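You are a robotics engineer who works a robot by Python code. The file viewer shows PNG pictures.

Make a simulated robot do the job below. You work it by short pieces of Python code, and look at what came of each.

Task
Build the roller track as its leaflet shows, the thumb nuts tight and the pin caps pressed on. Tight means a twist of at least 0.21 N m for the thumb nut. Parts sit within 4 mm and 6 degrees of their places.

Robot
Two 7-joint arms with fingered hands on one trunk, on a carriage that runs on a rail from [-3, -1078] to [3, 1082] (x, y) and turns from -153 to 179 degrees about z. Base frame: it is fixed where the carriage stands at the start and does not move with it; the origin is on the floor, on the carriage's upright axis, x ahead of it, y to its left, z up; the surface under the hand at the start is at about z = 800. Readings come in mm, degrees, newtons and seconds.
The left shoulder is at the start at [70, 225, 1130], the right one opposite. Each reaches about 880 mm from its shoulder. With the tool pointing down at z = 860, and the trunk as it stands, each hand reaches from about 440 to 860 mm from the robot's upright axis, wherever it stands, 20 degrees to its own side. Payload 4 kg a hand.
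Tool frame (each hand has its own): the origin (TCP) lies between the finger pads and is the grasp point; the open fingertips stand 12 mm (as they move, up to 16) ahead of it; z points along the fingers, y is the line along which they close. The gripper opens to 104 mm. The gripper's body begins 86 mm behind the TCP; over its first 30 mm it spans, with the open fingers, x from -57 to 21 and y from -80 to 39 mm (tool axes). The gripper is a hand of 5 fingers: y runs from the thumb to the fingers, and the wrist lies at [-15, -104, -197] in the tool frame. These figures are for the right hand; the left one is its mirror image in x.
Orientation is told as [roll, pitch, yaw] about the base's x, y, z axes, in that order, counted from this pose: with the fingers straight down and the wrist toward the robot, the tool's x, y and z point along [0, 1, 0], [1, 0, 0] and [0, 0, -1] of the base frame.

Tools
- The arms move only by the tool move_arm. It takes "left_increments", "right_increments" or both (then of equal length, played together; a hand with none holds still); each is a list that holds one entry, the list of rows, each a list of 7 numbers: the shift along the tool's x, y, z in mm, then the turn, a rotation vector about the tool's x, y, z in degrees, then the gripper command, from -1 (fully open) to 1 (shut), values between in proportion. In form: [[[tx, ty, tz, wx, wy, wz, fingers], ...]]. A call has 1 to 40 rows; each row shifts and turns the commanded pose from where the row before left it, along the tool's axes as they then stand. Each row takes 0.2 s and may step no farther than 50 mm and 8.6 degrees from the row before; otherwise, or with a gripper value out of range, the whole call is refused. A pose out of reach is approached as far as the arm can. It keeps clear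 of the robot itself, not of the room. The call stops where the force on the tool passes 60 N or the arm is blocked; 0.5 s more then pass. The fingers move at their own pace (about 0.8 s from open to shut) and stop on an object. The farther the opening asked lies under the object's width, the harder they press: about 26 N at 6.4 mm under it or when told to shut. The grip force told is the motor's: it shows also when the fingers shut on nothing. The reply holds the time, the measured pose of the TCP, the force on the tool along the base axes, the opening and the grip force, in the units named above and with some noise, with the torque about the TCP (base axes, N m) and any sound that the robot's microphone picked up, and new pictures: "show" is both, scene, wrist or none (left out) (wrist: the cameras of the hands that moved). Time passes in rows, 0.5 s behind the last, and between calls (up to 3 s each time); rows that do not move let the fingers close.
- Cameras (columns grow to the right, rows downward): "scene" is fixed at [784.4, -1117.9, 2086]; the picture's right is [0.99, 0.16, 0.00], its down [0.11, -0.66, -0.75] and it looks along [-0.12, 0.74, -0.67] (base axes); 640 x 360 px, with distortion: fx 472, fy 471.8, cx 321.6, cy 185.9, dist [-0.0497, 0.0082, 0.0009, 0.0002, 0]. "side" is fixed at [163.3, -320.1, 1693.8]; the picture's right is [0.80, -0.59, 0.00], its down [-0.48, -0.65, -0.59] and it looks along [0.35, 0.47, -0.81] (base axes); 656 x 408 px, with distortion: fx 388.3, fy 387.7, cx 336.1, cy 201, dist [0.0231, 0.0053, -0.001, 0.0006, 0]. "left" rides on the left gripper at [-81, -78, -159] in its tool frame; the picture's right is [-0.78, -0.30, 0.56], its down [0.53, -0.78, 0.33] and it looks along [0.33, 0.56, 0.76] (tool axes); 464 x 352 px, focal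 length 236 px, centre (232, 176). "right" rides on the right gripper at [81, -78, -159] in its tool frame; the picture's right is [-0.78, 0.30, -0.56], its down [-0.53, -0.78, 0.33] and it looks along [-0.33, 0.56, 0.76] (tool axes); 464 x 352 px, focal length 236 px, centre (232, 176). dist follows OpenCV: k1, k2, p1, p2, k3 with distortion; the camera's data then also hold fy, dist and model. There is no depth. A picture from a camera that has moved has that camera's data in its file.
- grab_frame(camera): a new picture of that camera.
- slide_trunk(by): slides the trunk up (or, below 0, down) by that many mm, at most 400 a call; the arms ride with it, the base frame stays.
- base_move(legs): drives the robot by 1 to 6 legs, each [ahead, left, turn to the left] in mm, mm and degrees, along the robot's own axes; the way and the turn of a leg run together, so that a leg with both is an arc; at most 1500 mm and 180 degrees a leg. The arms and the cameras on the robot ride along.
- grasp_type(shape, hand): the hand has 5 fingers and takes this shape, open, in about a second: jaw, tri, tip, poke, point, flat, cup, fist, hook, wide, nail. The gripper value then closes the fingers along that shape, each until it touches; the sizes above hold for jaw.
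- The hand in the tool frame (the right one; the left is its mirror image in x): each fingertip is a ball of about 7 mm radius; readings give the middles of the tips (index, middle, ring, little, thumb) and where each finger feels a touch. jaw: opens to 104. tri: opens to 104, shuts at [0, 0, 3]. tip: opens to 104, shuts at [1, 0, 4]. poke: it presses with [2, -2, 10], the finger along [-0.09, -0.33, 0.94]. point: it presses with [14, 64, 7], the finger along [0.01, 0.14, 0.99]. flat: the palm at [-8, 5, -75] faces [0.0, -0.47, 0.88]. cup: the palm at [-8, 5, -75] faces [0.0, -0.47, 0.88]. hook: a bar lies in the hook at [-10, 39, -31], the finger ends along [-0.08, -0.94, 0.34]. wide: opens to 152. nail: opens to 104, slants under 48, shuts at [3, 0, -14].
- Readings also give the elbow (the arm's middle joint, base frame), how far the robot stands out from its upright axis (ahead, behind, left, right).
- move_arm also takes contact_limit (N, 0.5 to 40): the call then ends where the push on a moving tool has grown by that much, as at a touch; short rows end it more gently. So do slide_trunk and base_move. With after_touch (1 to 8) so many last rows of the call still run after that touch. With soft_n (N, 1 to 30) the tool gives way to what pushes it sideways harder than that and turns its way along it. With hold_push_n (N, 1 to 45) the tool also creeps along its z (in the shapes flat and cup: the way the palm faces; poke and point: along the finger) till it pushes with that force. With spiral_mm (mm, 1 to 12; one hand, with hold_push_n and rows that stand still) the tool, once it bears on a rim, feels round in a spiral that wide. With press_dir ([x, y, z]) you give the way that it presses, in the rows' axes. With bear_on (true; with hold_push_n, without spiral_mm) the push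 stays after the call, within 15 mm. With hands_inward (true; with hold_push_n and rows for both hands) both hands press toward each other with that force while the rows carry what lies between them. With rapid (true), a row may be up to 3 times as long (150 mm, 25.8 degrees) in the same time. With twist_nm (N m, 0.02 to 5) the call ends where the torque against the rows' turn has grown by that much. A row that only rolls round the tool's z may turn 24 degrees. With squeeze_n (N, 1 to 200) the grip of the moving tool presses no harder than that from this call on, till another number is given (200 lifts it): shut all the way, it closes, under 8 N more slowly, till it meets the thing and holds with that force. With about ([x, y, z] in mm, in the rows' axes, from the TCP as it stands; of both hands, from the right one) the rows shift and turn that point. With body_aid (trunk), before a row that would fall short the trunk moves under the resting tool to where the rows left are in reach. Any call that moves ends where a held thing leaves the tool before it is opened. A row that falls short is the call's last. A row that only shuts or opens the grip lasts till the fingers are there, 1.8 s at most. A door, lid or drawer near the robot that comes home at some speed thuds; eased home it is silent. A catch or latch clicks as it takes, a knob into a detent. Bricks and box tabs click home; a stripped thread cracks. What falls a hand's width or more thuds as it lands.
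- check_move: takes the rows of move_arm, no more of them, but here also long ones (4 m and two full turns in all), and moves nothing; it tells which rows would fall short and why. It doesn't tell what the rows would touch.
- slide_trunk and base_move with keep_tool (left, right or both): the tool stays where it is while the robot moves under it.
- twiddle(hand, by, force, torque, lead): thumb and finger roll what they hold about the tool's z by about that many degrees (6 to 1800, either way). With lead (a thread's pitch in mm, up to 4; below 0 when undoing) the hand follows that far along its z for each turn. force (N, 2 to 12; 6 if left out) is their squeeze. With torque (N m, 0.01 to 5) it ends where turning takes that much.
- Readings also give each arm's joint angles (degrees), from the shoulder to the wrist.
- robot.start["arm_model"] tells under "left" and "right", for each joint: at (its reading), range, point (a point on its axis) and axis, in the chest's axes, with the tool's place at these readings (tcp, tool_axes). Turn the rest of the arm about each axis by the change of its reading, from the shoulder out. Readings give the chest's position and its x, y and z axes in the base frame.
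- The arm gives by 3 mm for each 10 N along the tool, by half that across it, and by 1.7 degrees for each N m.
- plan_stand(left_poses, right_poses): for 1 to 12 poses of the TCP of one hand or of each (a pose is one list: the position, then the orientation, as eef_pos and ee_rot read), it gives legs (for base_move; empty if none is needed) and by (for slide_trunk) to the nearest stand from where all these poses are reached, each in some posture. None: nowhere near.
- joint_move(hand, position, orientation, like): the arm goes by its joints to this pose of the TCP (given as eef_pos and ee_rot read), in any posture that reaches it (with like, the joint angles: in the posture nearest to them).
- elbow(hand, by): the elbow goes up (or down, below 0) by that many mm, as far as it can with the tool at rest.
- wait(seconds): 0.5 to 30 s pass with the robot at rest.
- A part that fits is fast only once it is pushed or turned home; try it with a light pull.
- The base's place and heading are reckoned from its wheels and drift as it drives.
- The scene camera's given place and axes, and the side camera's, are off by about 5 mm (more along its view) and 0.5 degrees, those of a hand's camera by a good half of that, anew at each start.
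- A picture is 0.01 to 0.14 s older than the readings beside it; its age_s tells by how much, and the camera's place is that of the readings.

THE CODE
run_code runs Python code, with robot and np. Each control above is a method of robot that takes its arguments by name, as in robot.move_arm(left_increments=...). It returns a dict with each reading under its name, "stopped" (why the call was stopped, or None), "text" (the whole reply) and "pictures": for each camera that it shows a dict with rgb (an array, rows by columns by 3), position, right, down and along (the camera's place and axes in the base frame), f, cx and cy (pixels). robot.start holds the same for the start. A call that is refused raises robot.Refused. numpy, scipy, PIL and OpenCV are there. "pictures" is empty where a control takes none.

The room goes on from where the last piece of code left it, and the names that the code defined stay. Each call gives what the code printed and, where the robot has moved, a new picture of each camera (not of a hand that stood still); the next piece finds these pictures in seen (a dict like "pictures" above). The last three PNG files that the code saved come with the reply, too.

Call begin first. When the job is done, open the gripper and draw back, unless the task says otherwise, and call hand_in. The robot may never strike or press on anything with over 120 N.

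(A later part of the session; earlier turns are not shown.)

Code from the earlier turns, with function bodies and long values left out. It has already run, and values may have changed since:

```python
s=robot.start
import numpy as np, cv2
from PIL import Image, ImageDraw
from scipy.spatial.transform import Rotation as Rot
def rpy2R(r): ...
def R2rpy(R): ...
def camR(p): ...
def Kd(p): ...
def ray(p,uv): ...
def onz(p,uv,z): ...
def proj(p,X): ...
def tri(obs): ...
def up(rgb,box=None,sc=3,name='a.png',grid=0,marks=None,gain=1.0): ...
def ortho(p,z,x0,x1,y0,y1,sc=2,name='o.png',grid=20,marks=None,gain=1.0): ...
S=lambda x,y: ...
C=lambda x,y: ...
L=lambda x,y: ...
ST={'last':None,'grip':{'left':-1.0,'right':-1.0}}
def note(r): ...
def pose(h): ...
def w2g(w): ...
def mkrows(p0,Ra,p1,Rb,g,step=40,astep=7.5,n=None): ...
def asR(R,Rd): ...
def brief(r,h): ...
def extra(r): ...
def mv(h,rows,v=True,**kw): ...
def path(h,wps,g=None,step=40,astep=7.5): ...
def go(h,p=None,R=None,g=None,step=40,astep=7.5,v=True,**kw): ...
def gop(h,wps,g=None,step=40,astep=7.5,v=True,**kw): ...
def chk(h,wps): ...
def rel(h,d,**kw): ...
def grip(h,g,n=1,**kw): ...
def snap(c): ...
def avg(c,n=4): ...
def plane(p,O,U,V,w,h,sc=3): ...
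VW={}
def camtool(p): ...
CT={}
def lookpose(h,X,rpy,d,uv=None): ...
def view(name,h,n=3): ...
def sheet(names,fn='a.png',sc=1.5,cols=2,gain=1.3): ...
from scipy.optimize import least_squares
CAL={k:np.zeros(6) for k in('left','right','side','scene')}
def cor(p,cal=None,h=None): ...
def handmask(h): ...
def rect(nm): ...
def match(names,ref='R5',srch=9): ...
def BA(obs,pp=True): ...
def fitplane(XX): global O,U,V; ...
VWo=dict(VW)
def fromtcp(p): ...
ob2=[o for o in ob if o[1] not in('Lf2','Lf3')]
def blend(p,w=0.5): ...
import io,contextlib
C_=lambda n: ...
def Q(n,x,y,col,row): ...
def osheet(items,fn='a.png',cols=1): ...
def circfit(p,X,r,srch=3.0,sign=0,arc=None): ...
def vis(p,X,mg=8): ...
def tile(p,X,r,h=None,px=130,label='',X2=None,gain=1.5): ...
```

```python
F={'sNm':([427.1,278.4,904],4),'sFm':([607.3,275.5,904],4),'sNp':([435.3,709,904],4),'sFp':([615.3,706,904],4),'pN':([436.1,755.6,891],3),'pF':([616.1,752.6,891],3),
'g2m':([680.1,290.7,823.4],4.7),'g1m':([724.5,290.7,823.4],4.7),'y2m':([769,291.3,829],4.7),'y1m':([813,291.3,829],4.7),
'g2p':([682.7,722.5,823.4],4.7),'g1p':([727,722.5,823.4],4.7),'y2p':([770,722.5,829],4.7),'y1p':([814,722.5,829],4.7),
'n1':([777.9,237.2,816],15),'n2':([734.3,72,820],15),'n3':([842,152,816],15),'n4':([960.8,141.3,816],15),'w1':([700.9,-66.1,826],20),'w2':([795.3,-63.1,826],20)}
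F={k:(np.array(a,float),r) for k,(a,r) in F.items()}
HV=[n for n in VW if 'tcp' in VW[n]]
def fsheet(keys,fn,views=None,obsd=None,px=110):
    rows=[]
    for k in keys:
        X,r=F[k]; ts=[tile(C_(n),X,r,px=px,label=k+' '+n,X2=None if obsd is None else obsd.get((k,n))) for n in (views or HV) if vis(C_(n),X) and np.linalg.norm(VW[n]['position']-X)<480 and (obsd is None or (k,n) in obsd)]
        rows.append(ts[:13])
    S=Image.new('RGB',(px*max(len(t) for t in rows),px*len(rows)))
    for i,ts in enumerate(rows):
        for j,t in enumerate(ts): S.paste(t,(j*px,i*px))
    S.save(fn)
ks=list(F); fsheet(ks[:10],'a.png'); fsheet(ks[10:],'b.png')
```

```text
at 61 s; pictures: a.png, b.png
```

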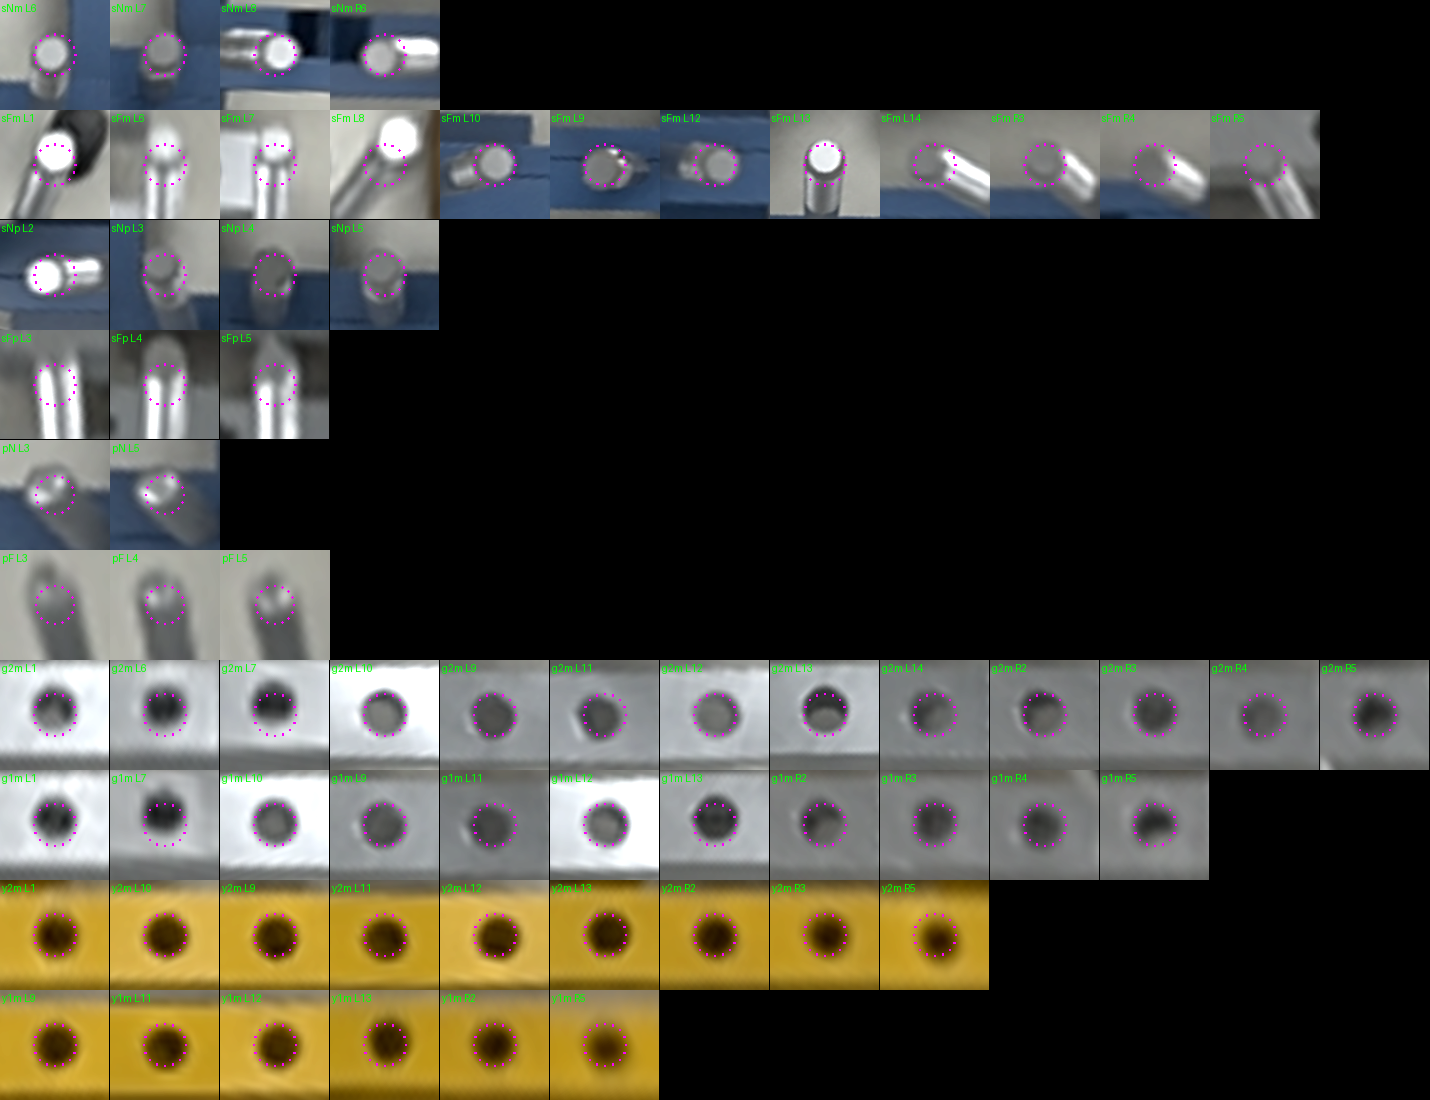

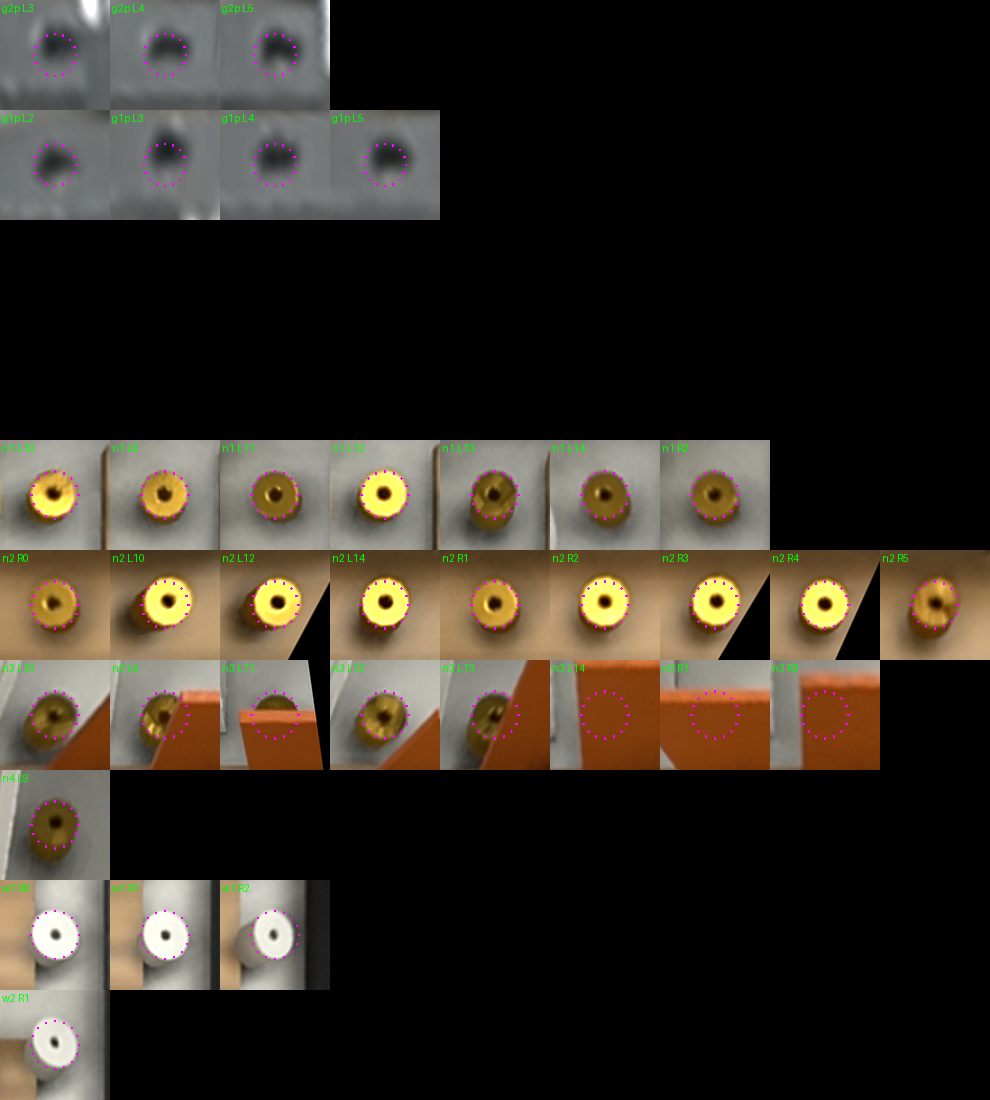

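```python
F['sNm']=(np.array([427.1,278.4,907.]),3.4);F['sFm']=(np.array([607.3,275.5,907.]),3.4);F['sNp']=(np.array([435.3,709,907.]),3.4);F['sFp']=(np.array([615.3,706,907.]),3.4)
F['g2m']=(np.array([679.6,291,824.5]),4.8);F['g1m']=(np.array([724,291.2,824.5]),4.8)
F['n2']=(np.array([734.3,72,822.]),15)
use={'sNm':['L6','L7','L8','R6'],'sFm':['L1','L6','L7','L8','L10','L9','L12','L13'],'sNp':['L2','L3','L5'],
'g2m':['L1','L6','L7','L10','L9','L11','L12','L13','L14','R2','R3','R4','R5'],'g1m':['L1','L7','L10','L9','L11','L12','L13','R2','R3','R4','R5'],
'y2m':['L1','L10','L9','L11','L12','L13','R2','R3','R5'],'y1m':['L9','L11','L12','L13','R2','R3'],'n1':['L10','L9','L12'],'n2':['L10','L12','L14','R1','R2','R3','R4']}
od={}
for k,vs in use.items():
    for n in vs:
        od[k,n],sc_=circfit(C_(n),F[k][0],F[k][1],4.0,1 if k[0] in 'gy' else (-1 if k[0]=='n' else 0))
fsheet(list(use),'a.png',obsd=od)
```

```text
at 61 s; pictures: a.png
```

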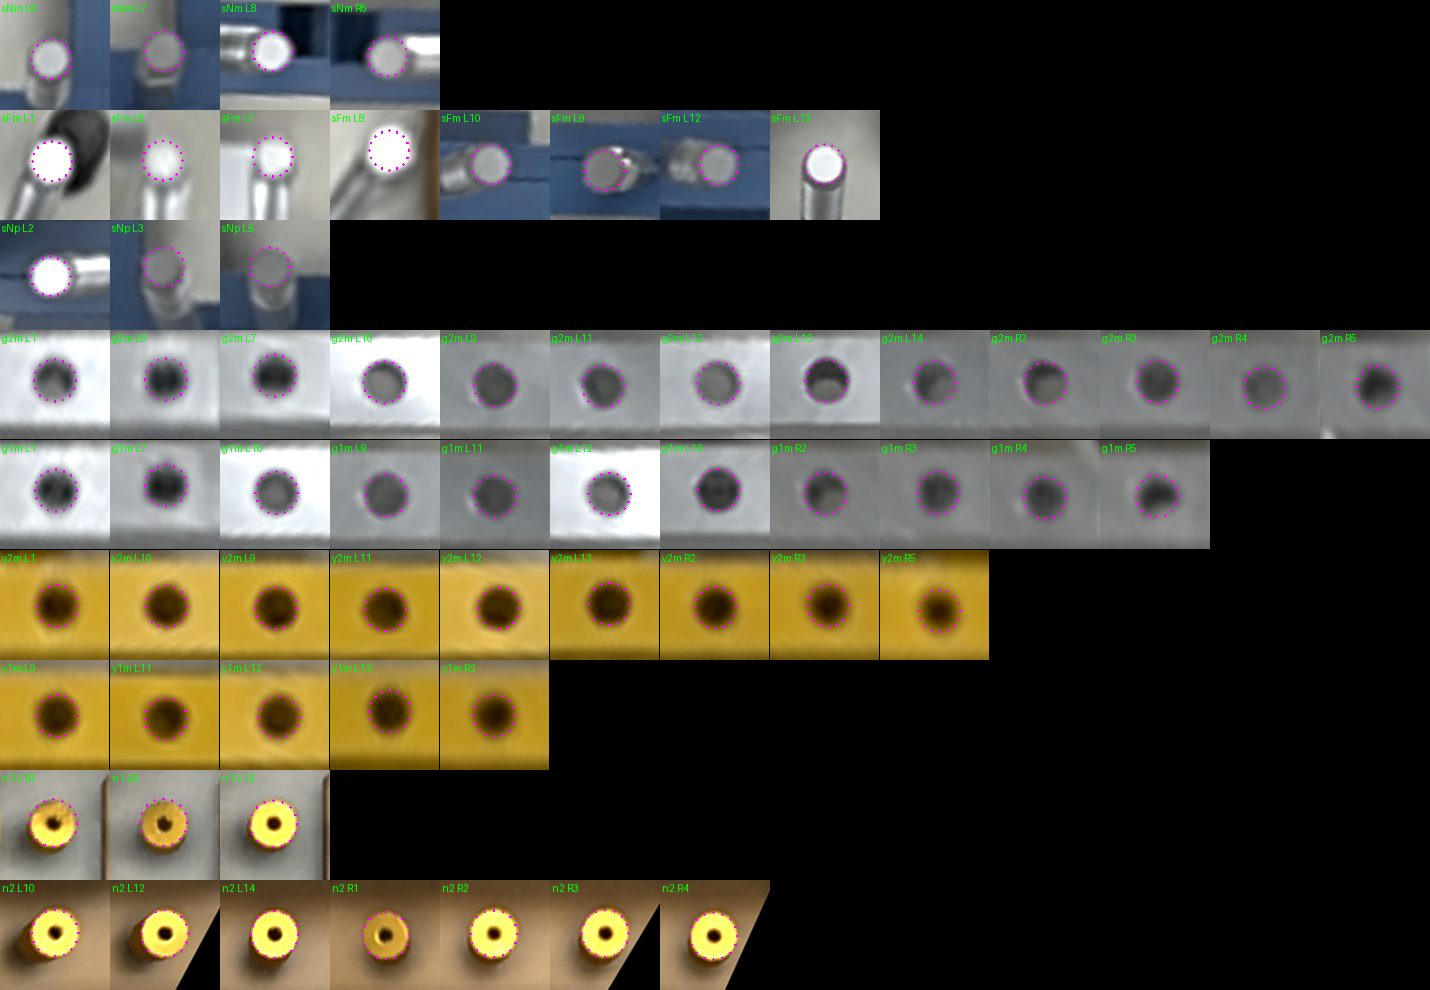

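```python
from collections import defaultdict
def pert(p,d):
    """perturb a hand view about its TCP"""
    q=dict(p); Rr=Rot.from_rotvec(d[3:],degrees=True).as_matrix(); t=p.get('tcp',p['position'])
    q['position']=t+d[:3]+Rr@(p['position']-t); q['right'],q['down'],q['along']=camR(p)@Rr.T; return q
DV={}
def BA2(obs,intr=False,st=0.4,sr=0.045,verbose=True,sig=0.22):
    cnt=defaultdict(int)
    for j,n,uv in obs: cnt[j]+=1
    obs=[o for o in obs if cnt[o[0]]>=2]
    ids=sorted({o[0] for o in obs},key=str); ix={j:i for i,j in enumerate(ids)}
    J=np.array([ix[o[0]] for o in obs]); N=np.array([o[1] for o in obs]); UV=np.array([o[2] for o in obs])
    wt=np.array([0.6 if isinstance(o[0],int) else 1.0 for o in obs])
    hs=['left','right','side']; nn=sorted(set(N)); nrm=np.ones((len(obs),3)); KS={n:N==n for n in nn}
    for n in nn:
        K,d=Kd(VW[n]); nrm[KS[n],:2]=cv2.undistortPoints(UV[KS[n]][:,None],K,d).reshape(-1,2)
    X0=np.array([tri([(C_(n),uv) for j2,n,uv in obs if j2==j])[0] for j in ids])
    def f(x,full=False):
        Os=np.zeros((len(obs),3));Ds=np.zeros((len(obs),3));Ms=np.zeros((len(obs),3,3));fs=np.zeros(len(obs)); nr=nrm.copy()
        for m,n in enumerate(nn):
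            i=hs.index(VW[n]['hand']); q=cor(pert(VW[n],x[24+6*m:30+6*m]),x[6*i:6*i+6]); k=KS[n]; M=camR(q)
            if i<2 and intr: nr[k,:2]*=(1+x[18+2*i]/100+x[19+2*i]/100*(nrm[k,:2]**2).sum(1))[:,None]
            Os[k]=q['position'];Ds[k]=nr[k]@M;Ms[k]=M;fs[k]=q['f']
        Ds/=np.linalg.norm(Ds,axis=1)[:,None]
        W=(np.eye(3)-Ds[:,:,None]*Ds[:,None,:])/((np.linalg.norm(Os-X0[J],axis=1)/fs)**2)[:,None,None]
        A=np.zeros((len(ids),3,3));b=np.zeros((len(ids),3)); np.add.at(A,J,W);np.add.at(b,J,np.einsum('nij,nj->ni',W,Os))
        X=np.linalg.solve(A,b[...,None])[...,0]; c=np.einsum('nij,nj->ni',Ms,X[J]-Os)
        e=(c[:,:2]/c[:,2:]-nr[:,:2])*fs[:,None]
        if full: return e,X
        e=(e*wt[:,None]/sig).ravel(); e=np.sign(e)*np.sqrt(2*4*(np.sqrt(1+e*e/4)-1))
        return np.r_[e,x[:18]/np.r_[[3.5]*3,[.35]*3,[3.5]*3,[.35]*3,[6]*3,[.5]*3],x[18:24],x[24:]/np.tile([st]*3+[sr]*3,len(nn))]
    x0=np.r_[np.concatenate([CAL[h] for h in hs]),np.zeros(6+6*len(nn))]
    sol=least_squares(f,x0,diff_step=None,x_scale='jac',max_nfev=25); e,X=f(sol.x,True); print('rms',np.sqrt((e**2).mean()),len(obs),'cost',sol.cost,'intr',np.round(sol.x[18:22],2).tolist())
    sdv=np.sqrt(np.diag(np.linalg.inv(sol.jac.T@sol.jac)))
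    for i,h in enumerate(hs): CAL[h]=sol.x[6*i:6*i+6]; print(h,np.round(CAL[h],2).tolist(),np.round(sdv[6*i:6*i+6],2).tolist())
    for m,n in enumerate(nn):
        DV[n]=sol.x[24+6*m:30+6*m]
        if verbose: print(n,KS[n].sum(),np.round(DV[n],2).tolist(),np.round(e[KS[n]].std(0),2).tolist())
    for j,x in zip(ids,X):
        if not isinstance(j,int): print(j,x,np.round(np.abs(e[J==ix[j]]).max(),2))
    return dict(zip(ids,X))
ob3=ob2+[(k,n,proj(C_(n),X)) for (k,n),X in od.items()]
XX=BA2(ob3,True,verbose=False); XX=BA2(ob3)
```

```text
rms 0.06710124831588549 1178 cost 76.57642108718822 intr [0.2, 0.22, 0.08, 0.16]
left [1.81, -0.89, 6.05, -0.09, 0.38, -0.03] [0.45, 0.37, 0.59, 0.05, 0.05, 0.05]
right [1.47, 0.99, -2.26, -0.11, 0.02, 0.39] [0.51, 0.58, 1.09, 0.07, 0.06, 0.05]
side [0.77, 1.07, 2.76, -0.14, -0.13, -0.04] [2.9, 2.61, 2.17, 0.13, 0.14, 0.1]
g1m [724.  290.  825.7] 0.14
g2m [679.9 290.2 825.5] 0.2
n1 [778.8 237.4 816.4] 0.4
n2 [734.6  71.6 822.5] 0.25
sFm [607.6 275.3 908.1] 0.42
sNm [427.5 278.8 907.9] 0.14
sNp [436.3 708.8 909.7] 0.13
y1m [812.1 289.9 829.8] 0.33
y2m [768.1 290.  829.7] 0.14
rms 0.06789810220607742 1178 cost 78.89090057199837 intr [0.0, 0.0, 0.0, 0.0]
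left [1.81, -0.71, 5.46, -0.12, 0.36, -0.03] [0.45, 0.35, 0.49, 0.05, 0.05, 0.05]
right [1.46, 0.92, -2.53, -0.08, 0.03, 0.39] [0.49, 0.54, 0.49, 0.06, 0.06, 0.05]
side [0.9, 0.2, 3.7, -0.1, -0.13, -0.06] [2.89, 2.56, 2.12, 0.13, 0.14, 0.1]
L1 93 [-0.61, -0.11, 0.9, 0.02, -0.08, 0.01] [0.06, 0.05]
L10 44 [0.06, -0.4, 0.1, -0.01, 0.0, 0.02] [0.06, 0.06]
L11 67 [0.23, -0.02, -0.28, -0.05, 0.01, 0.02] [0.05, 0.06]
L12 82 [-0.19, 0.17, 0.06, 0.03, -0.02, -0.04] [0.11, 0.06]
L13 54 [0.0, 0.09, -0.32, -0.01, 0.03, 0.04] [0.04, 0.06]
L14 75 [-0.13, 0.16, -0.0, -0.07, 0.0, 0.04] [0.06, 0.06]
L2 1 [0.43, 0.23, 0.09, 0.01, -0.01, -0.01] [0.0, 0.0]
L3 1 [-0.1, 0.25, -0.01, 0.0, 0.0, -0.0] [0.0, 0.0]
L5 1 [-0.33, -0.48, -0.09, -0.0, 0.0, 0.0] [0.0, 0.0]
L6 86 [0.54, 0.08, 0.32, 0.03, -0.04, -0.01] [0.11, 0.09]
L7 4 [-0.55, 0.11, -0.09, 0.01, 0.02, -0.02] [0.14, 0.14]
L8 2 [-0.18, 0.0, -0.37, 0.01, 0.01, 0.0] [0.13, 0.06]
L9 92 [0.47, -0.11, -0.44, 0.01, 0.03, -0.06] [0.07, 0.08]
R1 1 [-0.07, 0.49, 0.08, 0.02, 0.0, 0.01] [0.0, 0.0]
R2 56 [-0.44, -0.29, -0.14, -0.02, 0.02, 0.02] [0.07, 0.05]
R3 102 [-0.15, 0.16, -0.56, 0.02, 0.05, -0.02] [0.05, 0.06]
R4 99 [0.6, -0.23, -0.1, -0.03, -0.01, -0.02] [0.05, 0.06]
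R5 133 [0.46, 0.14, 0.51, 0.01, -0.02, 0.01] [0.08, 0.05]
R6 35 [-0.06, -0.24, 0.34, 0.03, -0.05, -0.0] [0.08, 0.06]
S0 150 [0.01, 0.0, -0.01, 0.0, -0.0, -0.0] [0.05, 0.06]
g1m [724.  290.  825.6] 0.13
g2m [679.9 290.2 825.4] 0.2
n1 [778.7 237.4 816.4] 0.39
n2 [734.7  71.6 822.1] 0.18
sFm [607.5 275.3 908.1] 0.42
sNm [427.4 278.8 907.7] 0.16
sNp [436.2 708.8 909.5] 0.13
y1m [812.  289.8 829.7] 0.34
y2m [768.1 289.9 829.7] 0.14
at 61 s; pictures: none, as the robot has not moved
```

```python
import pickle
pickle.dump(dict(CAL=CAL,CT=CT,DV=DV),open('cal.pkl','wb'))
for h,yaw in (('right',90),('left',-90),('right',-90),('left',90)):
    ps=[[500,135,845,0,0,yaw],[500,-240,845,0,0,yaw],[525,675,850,0,0,yaw],[520,310,850,0,0,yaw],[500,-240,950,0,0,yaw],[525,675,950,0,0,yaw],[500,135,950,0,0,yaw]]
    try:
        r=robot.plan_stand(**{h+'_poses':ps}); print(h,yaw,r['text'])
    except Exception as e: print(h,yaw,e)
print(ST['last']['text'])
```

```text
right 90 legs: [[0.4, 150.9, 0.0], [0.0, 0.0, 60.0]]
by: 0.0
left -90 legs: [[0.4, 147.6, 0.0], [0.0, 0.0, -30.0]]
by: 0.0
right -90 legs: [[0.9, 372.6, 0.0], [0.0, 0.0, 60.0]]
by: 0.0
left 90 legs: [[0.2, 72.6, 0.0], [0.0, 0.0, -60.0]]
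by: -100.0
time_s: 60.9
left_eef_pos: [477.8, 522.4, 1101.6]
left_ee_rot: [0.3, 0.0, 0.1]
left_force: [-0.3, 0.7, -0.2]
left_mean force: [0.2, -0.07, 0.27]
left_ft_torque: [-0.01, 0.0, -0.03]
left_width: 0.0
left_grasp_force: 0.1
left_shape: fist
left_fingertips: [[-6.1, -5.7, -57.3], [8.7, -7.2, -57.5], [25.0, -10.6, -62.4], [36.5, -10.5, -66.5], [-19.6, 18.0, -20.5]]
left_joint angles: [39.9, 74.5, 3.1, 97.5, 75.1, -97.8, 6.3]
left_elbow: [142.1, 550.9, 1075.9]
right_eef_pos: [533.9, 226.3, 979.3]
right_ee_rot: [0.7, -5.7, 69.8]
right_force: [0.9, 0.0, -0.7]
right_mean force: [0.01, 0.28, -0.43]
right_ft_torque: [0.01, -0.01, 0.04]
right_width: 96.2
right_grasp_force: 0.1
right_shape: fist
right_fingertips: [[6.2, -4.9, -58.2], [-9.8, -7.2, -57.2], [-25.2, -9.4, -61.7], [-36.6, -8.4, -67.7], [19.3, 18.4, -18.7]]
right_joint angles: [96.5, -0.8, -93.1, 74.8, -87.4, 46.0, -172.4]
right_elbow: [407.5, -201.3, 1168.7]
trunk travel left (down, up): [-627.0, 313.0]
robot x, y, heading: [-2.5, -2.4, -0.1]
stands out: [599.0, 228.0, 1302.0, 1298.0]
chest position: [-0.7, -0.0, 1131.4]
chest axes: [[1.0, 0.0, 0.0], [0.0, 1.0, 0.0001], [0.0, -0.0001, 1.0]]
at 61 s; pictures: scene, side
```

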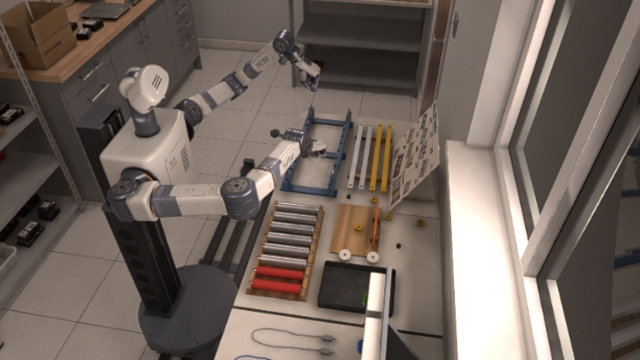

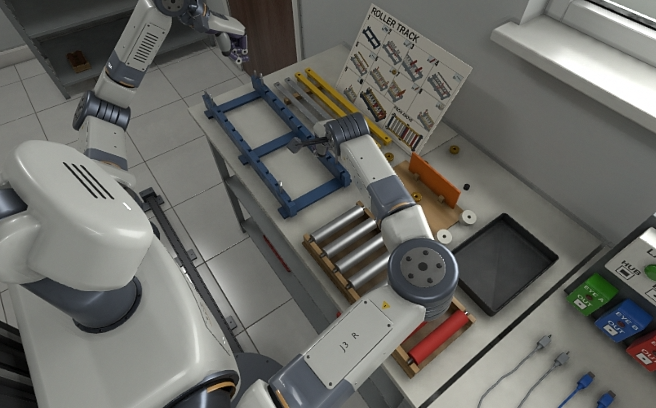

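```python
def view(name,h,n=2):
    r=note(robot.wait(seconds=0.5)); p=avg(h,n)
    p['tcp']=np.array(r[h+'_eef_pos']);p['rot']=np.array(r[h+'_ee_rot']);p['hand']=h;p['base']=r['robot x, y, heading']
    p['tips']=np.array(r[h+'_fingertips']); p['w']=r[h+'_width']
    VW[name]=blend(p); return C_(name)
def C_(n): return cor(pert(VW[n],DV[n]) if n in DV else VW[n])
for nm,q,rpy in [('R7',[500,60,980],[0,0,20]),('R8',[470,-130,980],[0,0,0]),('R9',[480,-300,990],[0,0,10]),('R10',[720,-130,990],[0,0,10]),('R11',[800,-40,1010],[0,-15,20])]:
    go('right',q,rpy); view(nm,'right')
sheet(['R7','R8','R9','R10','R11'])
```

```text
t=62.8 right pos=[499.8, 58.5, 980.7] rot=[0.1, 0.0, 20.0] F=[0.2, -0.2, -0.6] T=[-0.02, -0.01, -0.02] w=96.2 gf=0.1 stop=None right joints allow a turn about the tool's z of: [320.0, -50.0]
t=64.8 right pos=[467.4, -130.8, 980.7] rot=[0.6, -0.2, 0.0] F=[0.5, -0.2, -0.1] T=[0.03, -0.02, -0.02] w=96.2 gf=0.0 stop=None right joints allow a turn about the tool's z of: [300.0, -50.0]
t=66.8 right pos=[482.6, -300.4, 989.3] rot=[-0.3, -0.1, 10.0] F=[-0.3, 0.4, 0.5] T=[-0.03, -0.02, -0.01] w=96.2 gf=0.0 stop=None right joints allow a turn about the tool's z of: [320.0, -20.0]
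t=69.6 right pos=[717.8, -127.5, 991.9] rot=[0.3, -0.1, 9.9] F=[0.2, 1.0, 0.3] T=[0.0, -0.04, -0.03] w=96.2 gf=0.1 stop=None right joints allow a turn about the tool's z of: [90.0, -20.0]
t=71.5 right pos=[800.9, -41.5, 1012.2] rot=[-0.3, -14.7, 20.0] F=[-0.4, -0.4, 0.2] T=[0.0, -0.04, 0.06] w=96.2 gf=0.1 stop=None right joints allow a turn about the tool's z of: [70.0, -10.0]
at 72 s; pictures: scene, right, side, a.png
```

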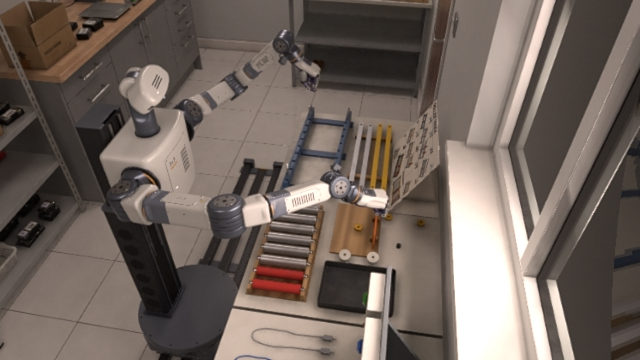

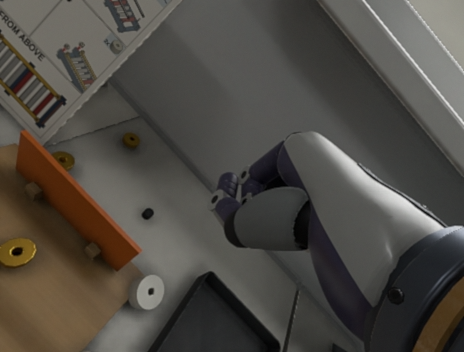

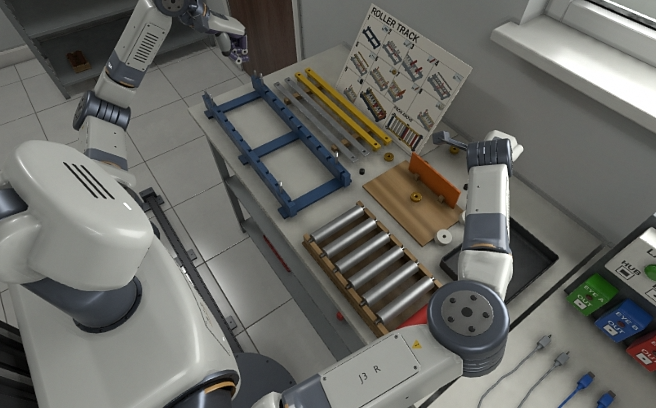

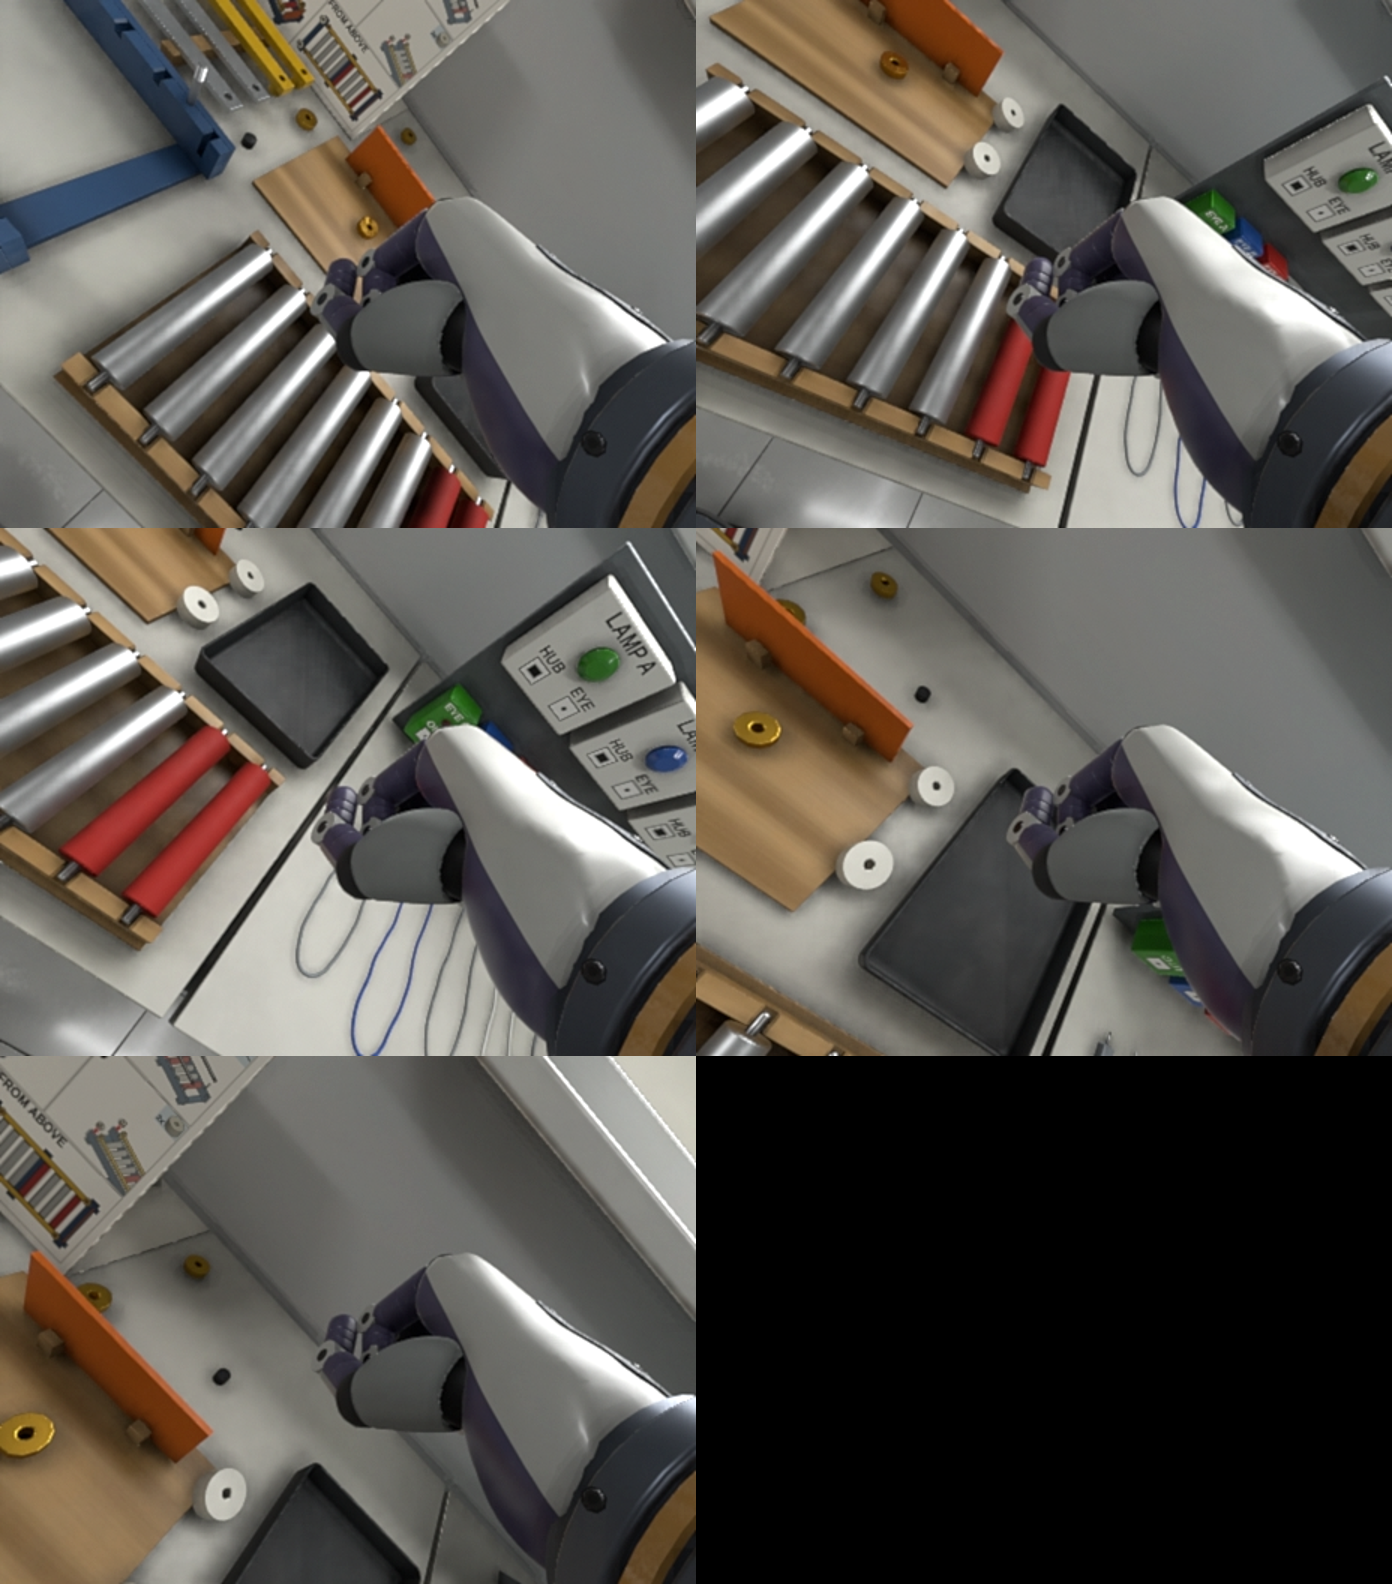

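```python
print('ax1 near',tri([Q('R7',90,390,0,0),Q('L8',1311,1116,1,2)]))
print('rack corner',tri([Q('R7',64,366,0,0),Q('L8',1323,1155,1,2)]))
print('ax8 near',tri([Q('R8',1028,477,1,0),Q('R9',128,920,0,1)]))
osheet([ortho(C_(n),833,400,620,-280,180,3,None,20,gain=1.2) for n in('R7','R8')],'a.png')
osheet([ortho(C_(n),833,400,620,-280,180,3,None,20,gain=1.2) for n in('R9','L8')],'b.png')
```

```text
ax1 near (array([406.8, 121.7, 829.8]), [1.3, 1.3])
rack corner (array([403.6, 147.8, 809.9]), [4.1, 4.1])
ax8 near (array([ 412.8, -243.8,  835.4]), [0.9, 0.9])
at 72 s; pictures: a.png, b.png
```

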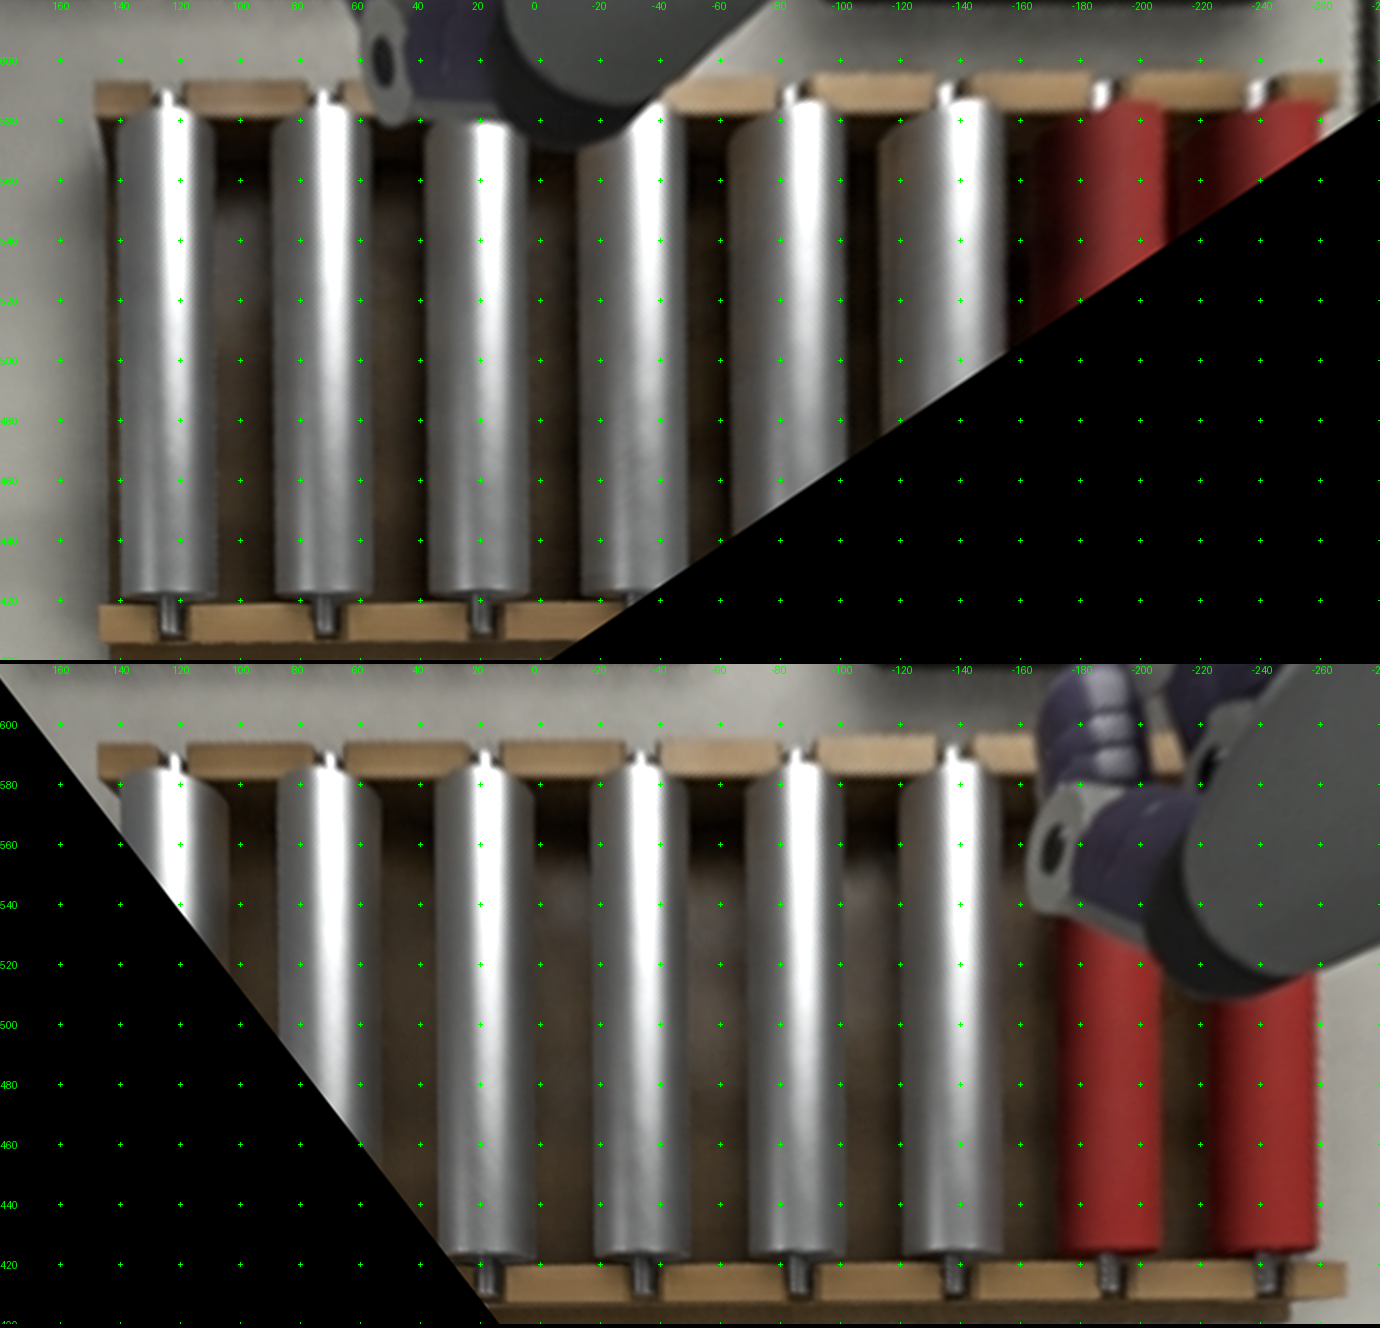

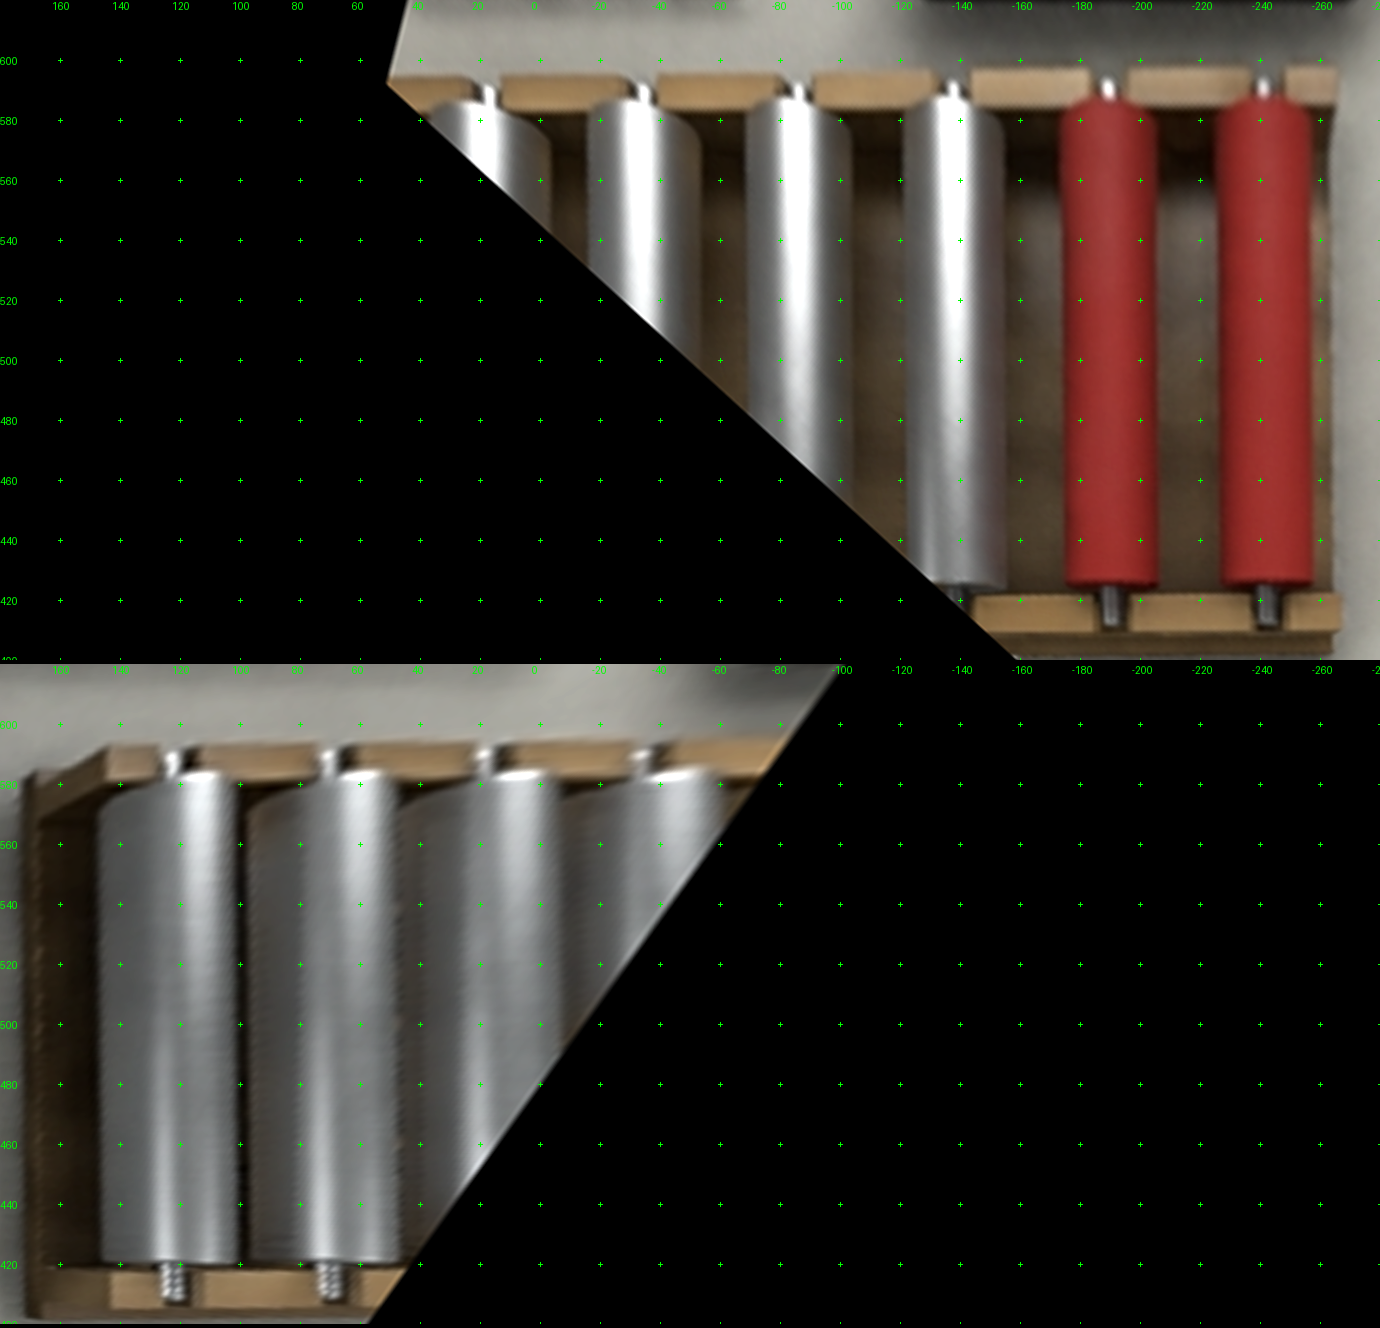

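```python
AM=s['arm_model']
def fk(h,q):
    m=AM[h]; R=np.eye(3); t=np.zeros(3); pts=[]; axs=[]
    for i in range(7):
        a=np.array(m['axis'][i]);a=a/np.linalg.norm(a);p=np.array(m['point'][i]); pts.append(R@p+t); axs.append(R@a)
        Ri=Rot.from_rotvec(a*np.radians(q[i]-m['at'][i])).as_matrix()
        t=R@(p-Ri@p)+t; R=R@Ri
    return R@np.array(m['tcp'])+t, R@np.array(m['tool_axes']).T, np.array(pts), np.array(axs)
def chest(stand):
    y,hd,z=stand; return np.array([0,y,z]),Rot.from_euler('z',hd,degrees=True).as_matrix()
def ik(h,p,R,stand,q0,it=80):
    c,Rc=chest(stand); p=Rc.T@(np.array(p,float)-c); R=Rc.T@asR(R,None); q=np.array(q0,float); rg=np.array(AM[h]['range']); mid=rg.mean(1); hw=(rg[:,1]-rg[:,0])/2
    for k in range(it):
        t,Rt,pts,axs=fk(h,q); e=np.r_[(p-t)/300,Rot.from_matrix(R@Rt.T).as_rotvec()]
        Jm=np.vstack([np.cross(axs,t-pts).T/300,axs.T]); Ji=Jm.T@np.linalg.inv(Jm@Jm.T+1e-3*np.eye(6))
        dq=Ji@e
        if k<it-12: dq+=(np.eye(7)-np.linalg.pinv(Jm)@Jm)@(-0.3*((q-mid)/hw)**5)
        dq=np.degrees(dq); dq*=min(1,15/max(1e-9,np.abs(dq).max())); q=np.clip(q+dq,rg[:,0],rg[:,1])
    t,Rt,pts,axs=fk(h,q); err=np.linalg.norm(p-t)+5*np.degrees(Rot.from_matrix(R@Rt.T).magnitude())
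    return q,err,np.min(np.minimum(q-rg[:,0],rg[:,1]-q)),Rc@pts[3]+c
r=ST['last']; print(fk('left',r['left_joint angles'])[0]+r['chest position'],r['left_eef_pos'])
q0=r['left_joint angles']
PS=[[525,675,850],[525,675,950],[520,310,850],[500,123,833],[500,123,950],[500,-240,833],[500,-240,950]]
for stand in [(150,-30,1130),(200,-30,1130),(200,-40,1130),(150,-40,1200),(200,-45,1200),(200,-45,1280)]:
    print(stand); q=q0
    for p in PS:
        q,e,m,el=ik('left',p,[0,0,-90],stand,q); print('  ',p,q,round(e,1),round(m),el)
```

```text
[ 478.1  521.3 1101.2] [477.7, 522.5, 1101.6]
(150, -30, 1130)
   [525, 675, 850] [ -41.8   64.5   64.7   56.    98.3 -109.6 -108.4] 0.0 5 [ 261.2  622.5 1027.5]
   [525, 675, 950] [ -56.2   69.6   83.5   58.2  104.  -115.  -100.8] 15.1 0 [ 265.   632.7 1072.5]
   [520, 310, 850] [-25.   60.7  31.1 115.7  95.5 -79.6 -50.3] 0.0 28 [279.8 596.5 980.3]
   [500, 123, 833] [ 29.7  64.9 -37.6 119.9  80.3 -60.9 -19.6] 0.0 24 [ 403.1  526.6 1003. ]
   [500, 123, 950] [ 55.8  70.4 -47.2 122.7  94.1 -68.2 -12.9] 0.0 21 [ 429.   526.3 1069.4]
   [500, -240, 833] [ 68.1   8.8 -70.9  67.8  68.2 -58.5  -6.9] 0.0 32 [ 464.1  180.3 1009.5]
   [500, -240, 950] [ 81.4  10.1 -72.6  70.6  77.9 -65.   -2.3] 0.0 33 [ 483.7  177.5 1085.6]
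(200, -30, 1130)
   [525, 675, 850] [ -42.2   60.    64.4   70.1  100.1 -106.6  -98.4] 0.0 8 [ 240.5  671.3 1009.8]
   [525, 675, 950] [ -48.8   65.3   79.5   72.   104.5 -115.   -89.8] 2.5 0 [ 252.7  680.  1045.4]
   [520, 310, 850] [-17.4  67.4  17.5 117.9  94.7 -70.8 -42.9] 0.0 26 [ 314.5  643.2 1004.7]
   [500, 123, 833] [ 40.4  57.8 -47.9 116.9  75.5 -62.2 -13.5] 0.0 27 [430.7 534.3 991.4]
   [500, 123, 950] [ 65.9  62.5 -57.9 119.6  89.8 -67.6  -6.9] 0.0 24 [ 459.7  533.5 1069.5]
   [500, -240, 833] [ 71.5  -1.  -72.6  52.3  72.  -55.6 -12.2] 0.0 22 [ 441.3  176.4 1027.8]
   [500, -240, 950] [ 83.4   0.3 -73.   55.7  79.4 -63.3  -7.7] 0.0 23 [ 457.7  175.8 1096.5]
(200, -40, 1130)
   [525, 675, 850] [ -51.8   50.5   81.1   66.9   96.  -111.7 -103.1] 0.0 3 [ 255.6  638.2 1003.3]
   [525, 675, 950] [ -66.    54.8   95.    68.9  106.6 -115.   -95.5] 10.0 0 [ 258.   654.9 1058.6]
   [520, 310, 850] [-32.6  49.4  44.9 121.6  90.1 -84.9 -45.9] 0.0 22 [292.3 597.3 944.9]
   [500, 123, 833] [ 14.8  70.2 -24.2 123.8  76.8 -57.4 -12.2] 0.0 20 [ 439.7  538.8 1016. ]
   [500, 123, 950] [ 41.   77.4 -32.7 126.6  91.6 -66.   -6.4] 0.0 17 [ 462.3  535.8 1077. ]
   [500, -240, 833] [ 66.2  14.7 -65.9  68.   64.3 -59.6  -3.8] 0.0 38 [ 478.8  181.8 1003.2]
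   [500, -240, 950] [ 80.4  16.7 -70.2  70.8  74.9 -65.7   0.9] 0.0 40 [ 500.4  177.9 1081.7]
(150, -40, 1200)
   [525, 675, 850] [ -46.4   55.5   72.6   44.4   90.5 -108.  -121.3] 0.0 7 [ 290.5  579.9 1073.7]
   [525, 675, 950] [ -58.3   57.1   87.2   52.5   96.1 -115.  -111.7] 4.2 0 [ 279.7  595.8 1110.9]
   [520, 310, 850] [-35.4  40.7  45.  113.8  86.3 -84.9 -61.3] 0.0 30 [246.  540.6 989.2]
   [500, 123, 833] [-12.7  63.3  -3.7 120.5  74.4 -55.1 -26.5] 0.0 24 [ 382.1  518.8 1045.5]
   [500, 123, 950] [-11.9  74.5   9.9 128.2  87.2 -61.9 -17.7] 0.0 16 [ 410.4  528.2 1110.2]
   [500, -240, 833] [ 53.6  19.9 -59.4  75.2  57.  -58.1  -6.7] 0.0 43 [ 467.4  181.1 1014.9]
   [500, -240, 950] [ 69.4  24.7 -67.3  82.4  68.  -63.5   2.3] 0.0 48 [ 507.8  180.8 1095.9]
(200, -45, 1200)
   [525, 675, 850] [ -50.6   45.1   78.6   58.7   91.4 -107.4 -113.1] 0.0 8 [ 267.   611.4 1053.5]
   [525, 675, 950] [ -59.1   47.3   90.9   65.3   97.3 -115.  -103.6] 0.6 0 [ 264.   626.9 1089.5]
   [520, 310, 850] [-35.9  36.8  46.1 117.8  82.8 -84.3 -56.3] 0.0 26 [259.4 563.  978.2]
   [500, 123, 833] [-11.7  61.8  -4.2 121.1  69.4 -55.3 -19.6] 0.0 23 [ 410.5  530.4 1037.3]
   [500, 123, 950] [-10.4  76.8   6.9 128.8  83.7 -58.7 -10.2] 0.0 15 [ 447.3  539.8 1122.5]
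   [500, -240, 833] [ 55.   18.7 -57.8  69.1  56.4 -57.1  -6.6] 0.0 42 [ 468.3  181.5 1020.7]
   [500, -240, 950] [ 69.8  23.7 -65.8  76.6  66.8 -63.3   2.1] 0.0 47 [ 506.9  181.1 1097.7]
(200, -45, 1280)
   [525, 675, 850] [ -43.6   45.9   68.3   47.5   88.7 -100.4 -122.5] 0.0 15 [ 285.2  596.4 1113.1]
   [525, 675, 950] [ -52.1   45.3   81.1   60.6   92.3 -109.1 -111. ] 0.0 6 [ 265.1  614.6 1139.4]
   [520, 310, 850] [-33.4  31.8  38.  109.4  76.9 -78.4 -65.7] 0.0 33 [ 242.1  544.4 1035.6]
   [500, 123, 833] [-12.8  47.9  -5.1 111.7  62.8 -55.9 -31.6] 0.0 32 [ 363.8  509.3 1052. ]
   [500, 123, 950] [-10.7  70.7  -4.4 124.3  74.2 -52.3 -14.5] 0.0 20 [ 434.   537.2 1164.2]
   [500, -240, 833] [ 48.8  14.  -55.1  58.5  54.2 -49.5 -15. ] 0.0 37 [ 438.5  173.4 1068.9]
   [500, -240, 950] [ 60.   21.1 -61.8  72.3  60.1 -58.6  -2.7] 0.0 44 [ 485.   183.  1126.5]
at 72 s; pictures: none, as the robot has not moved
```

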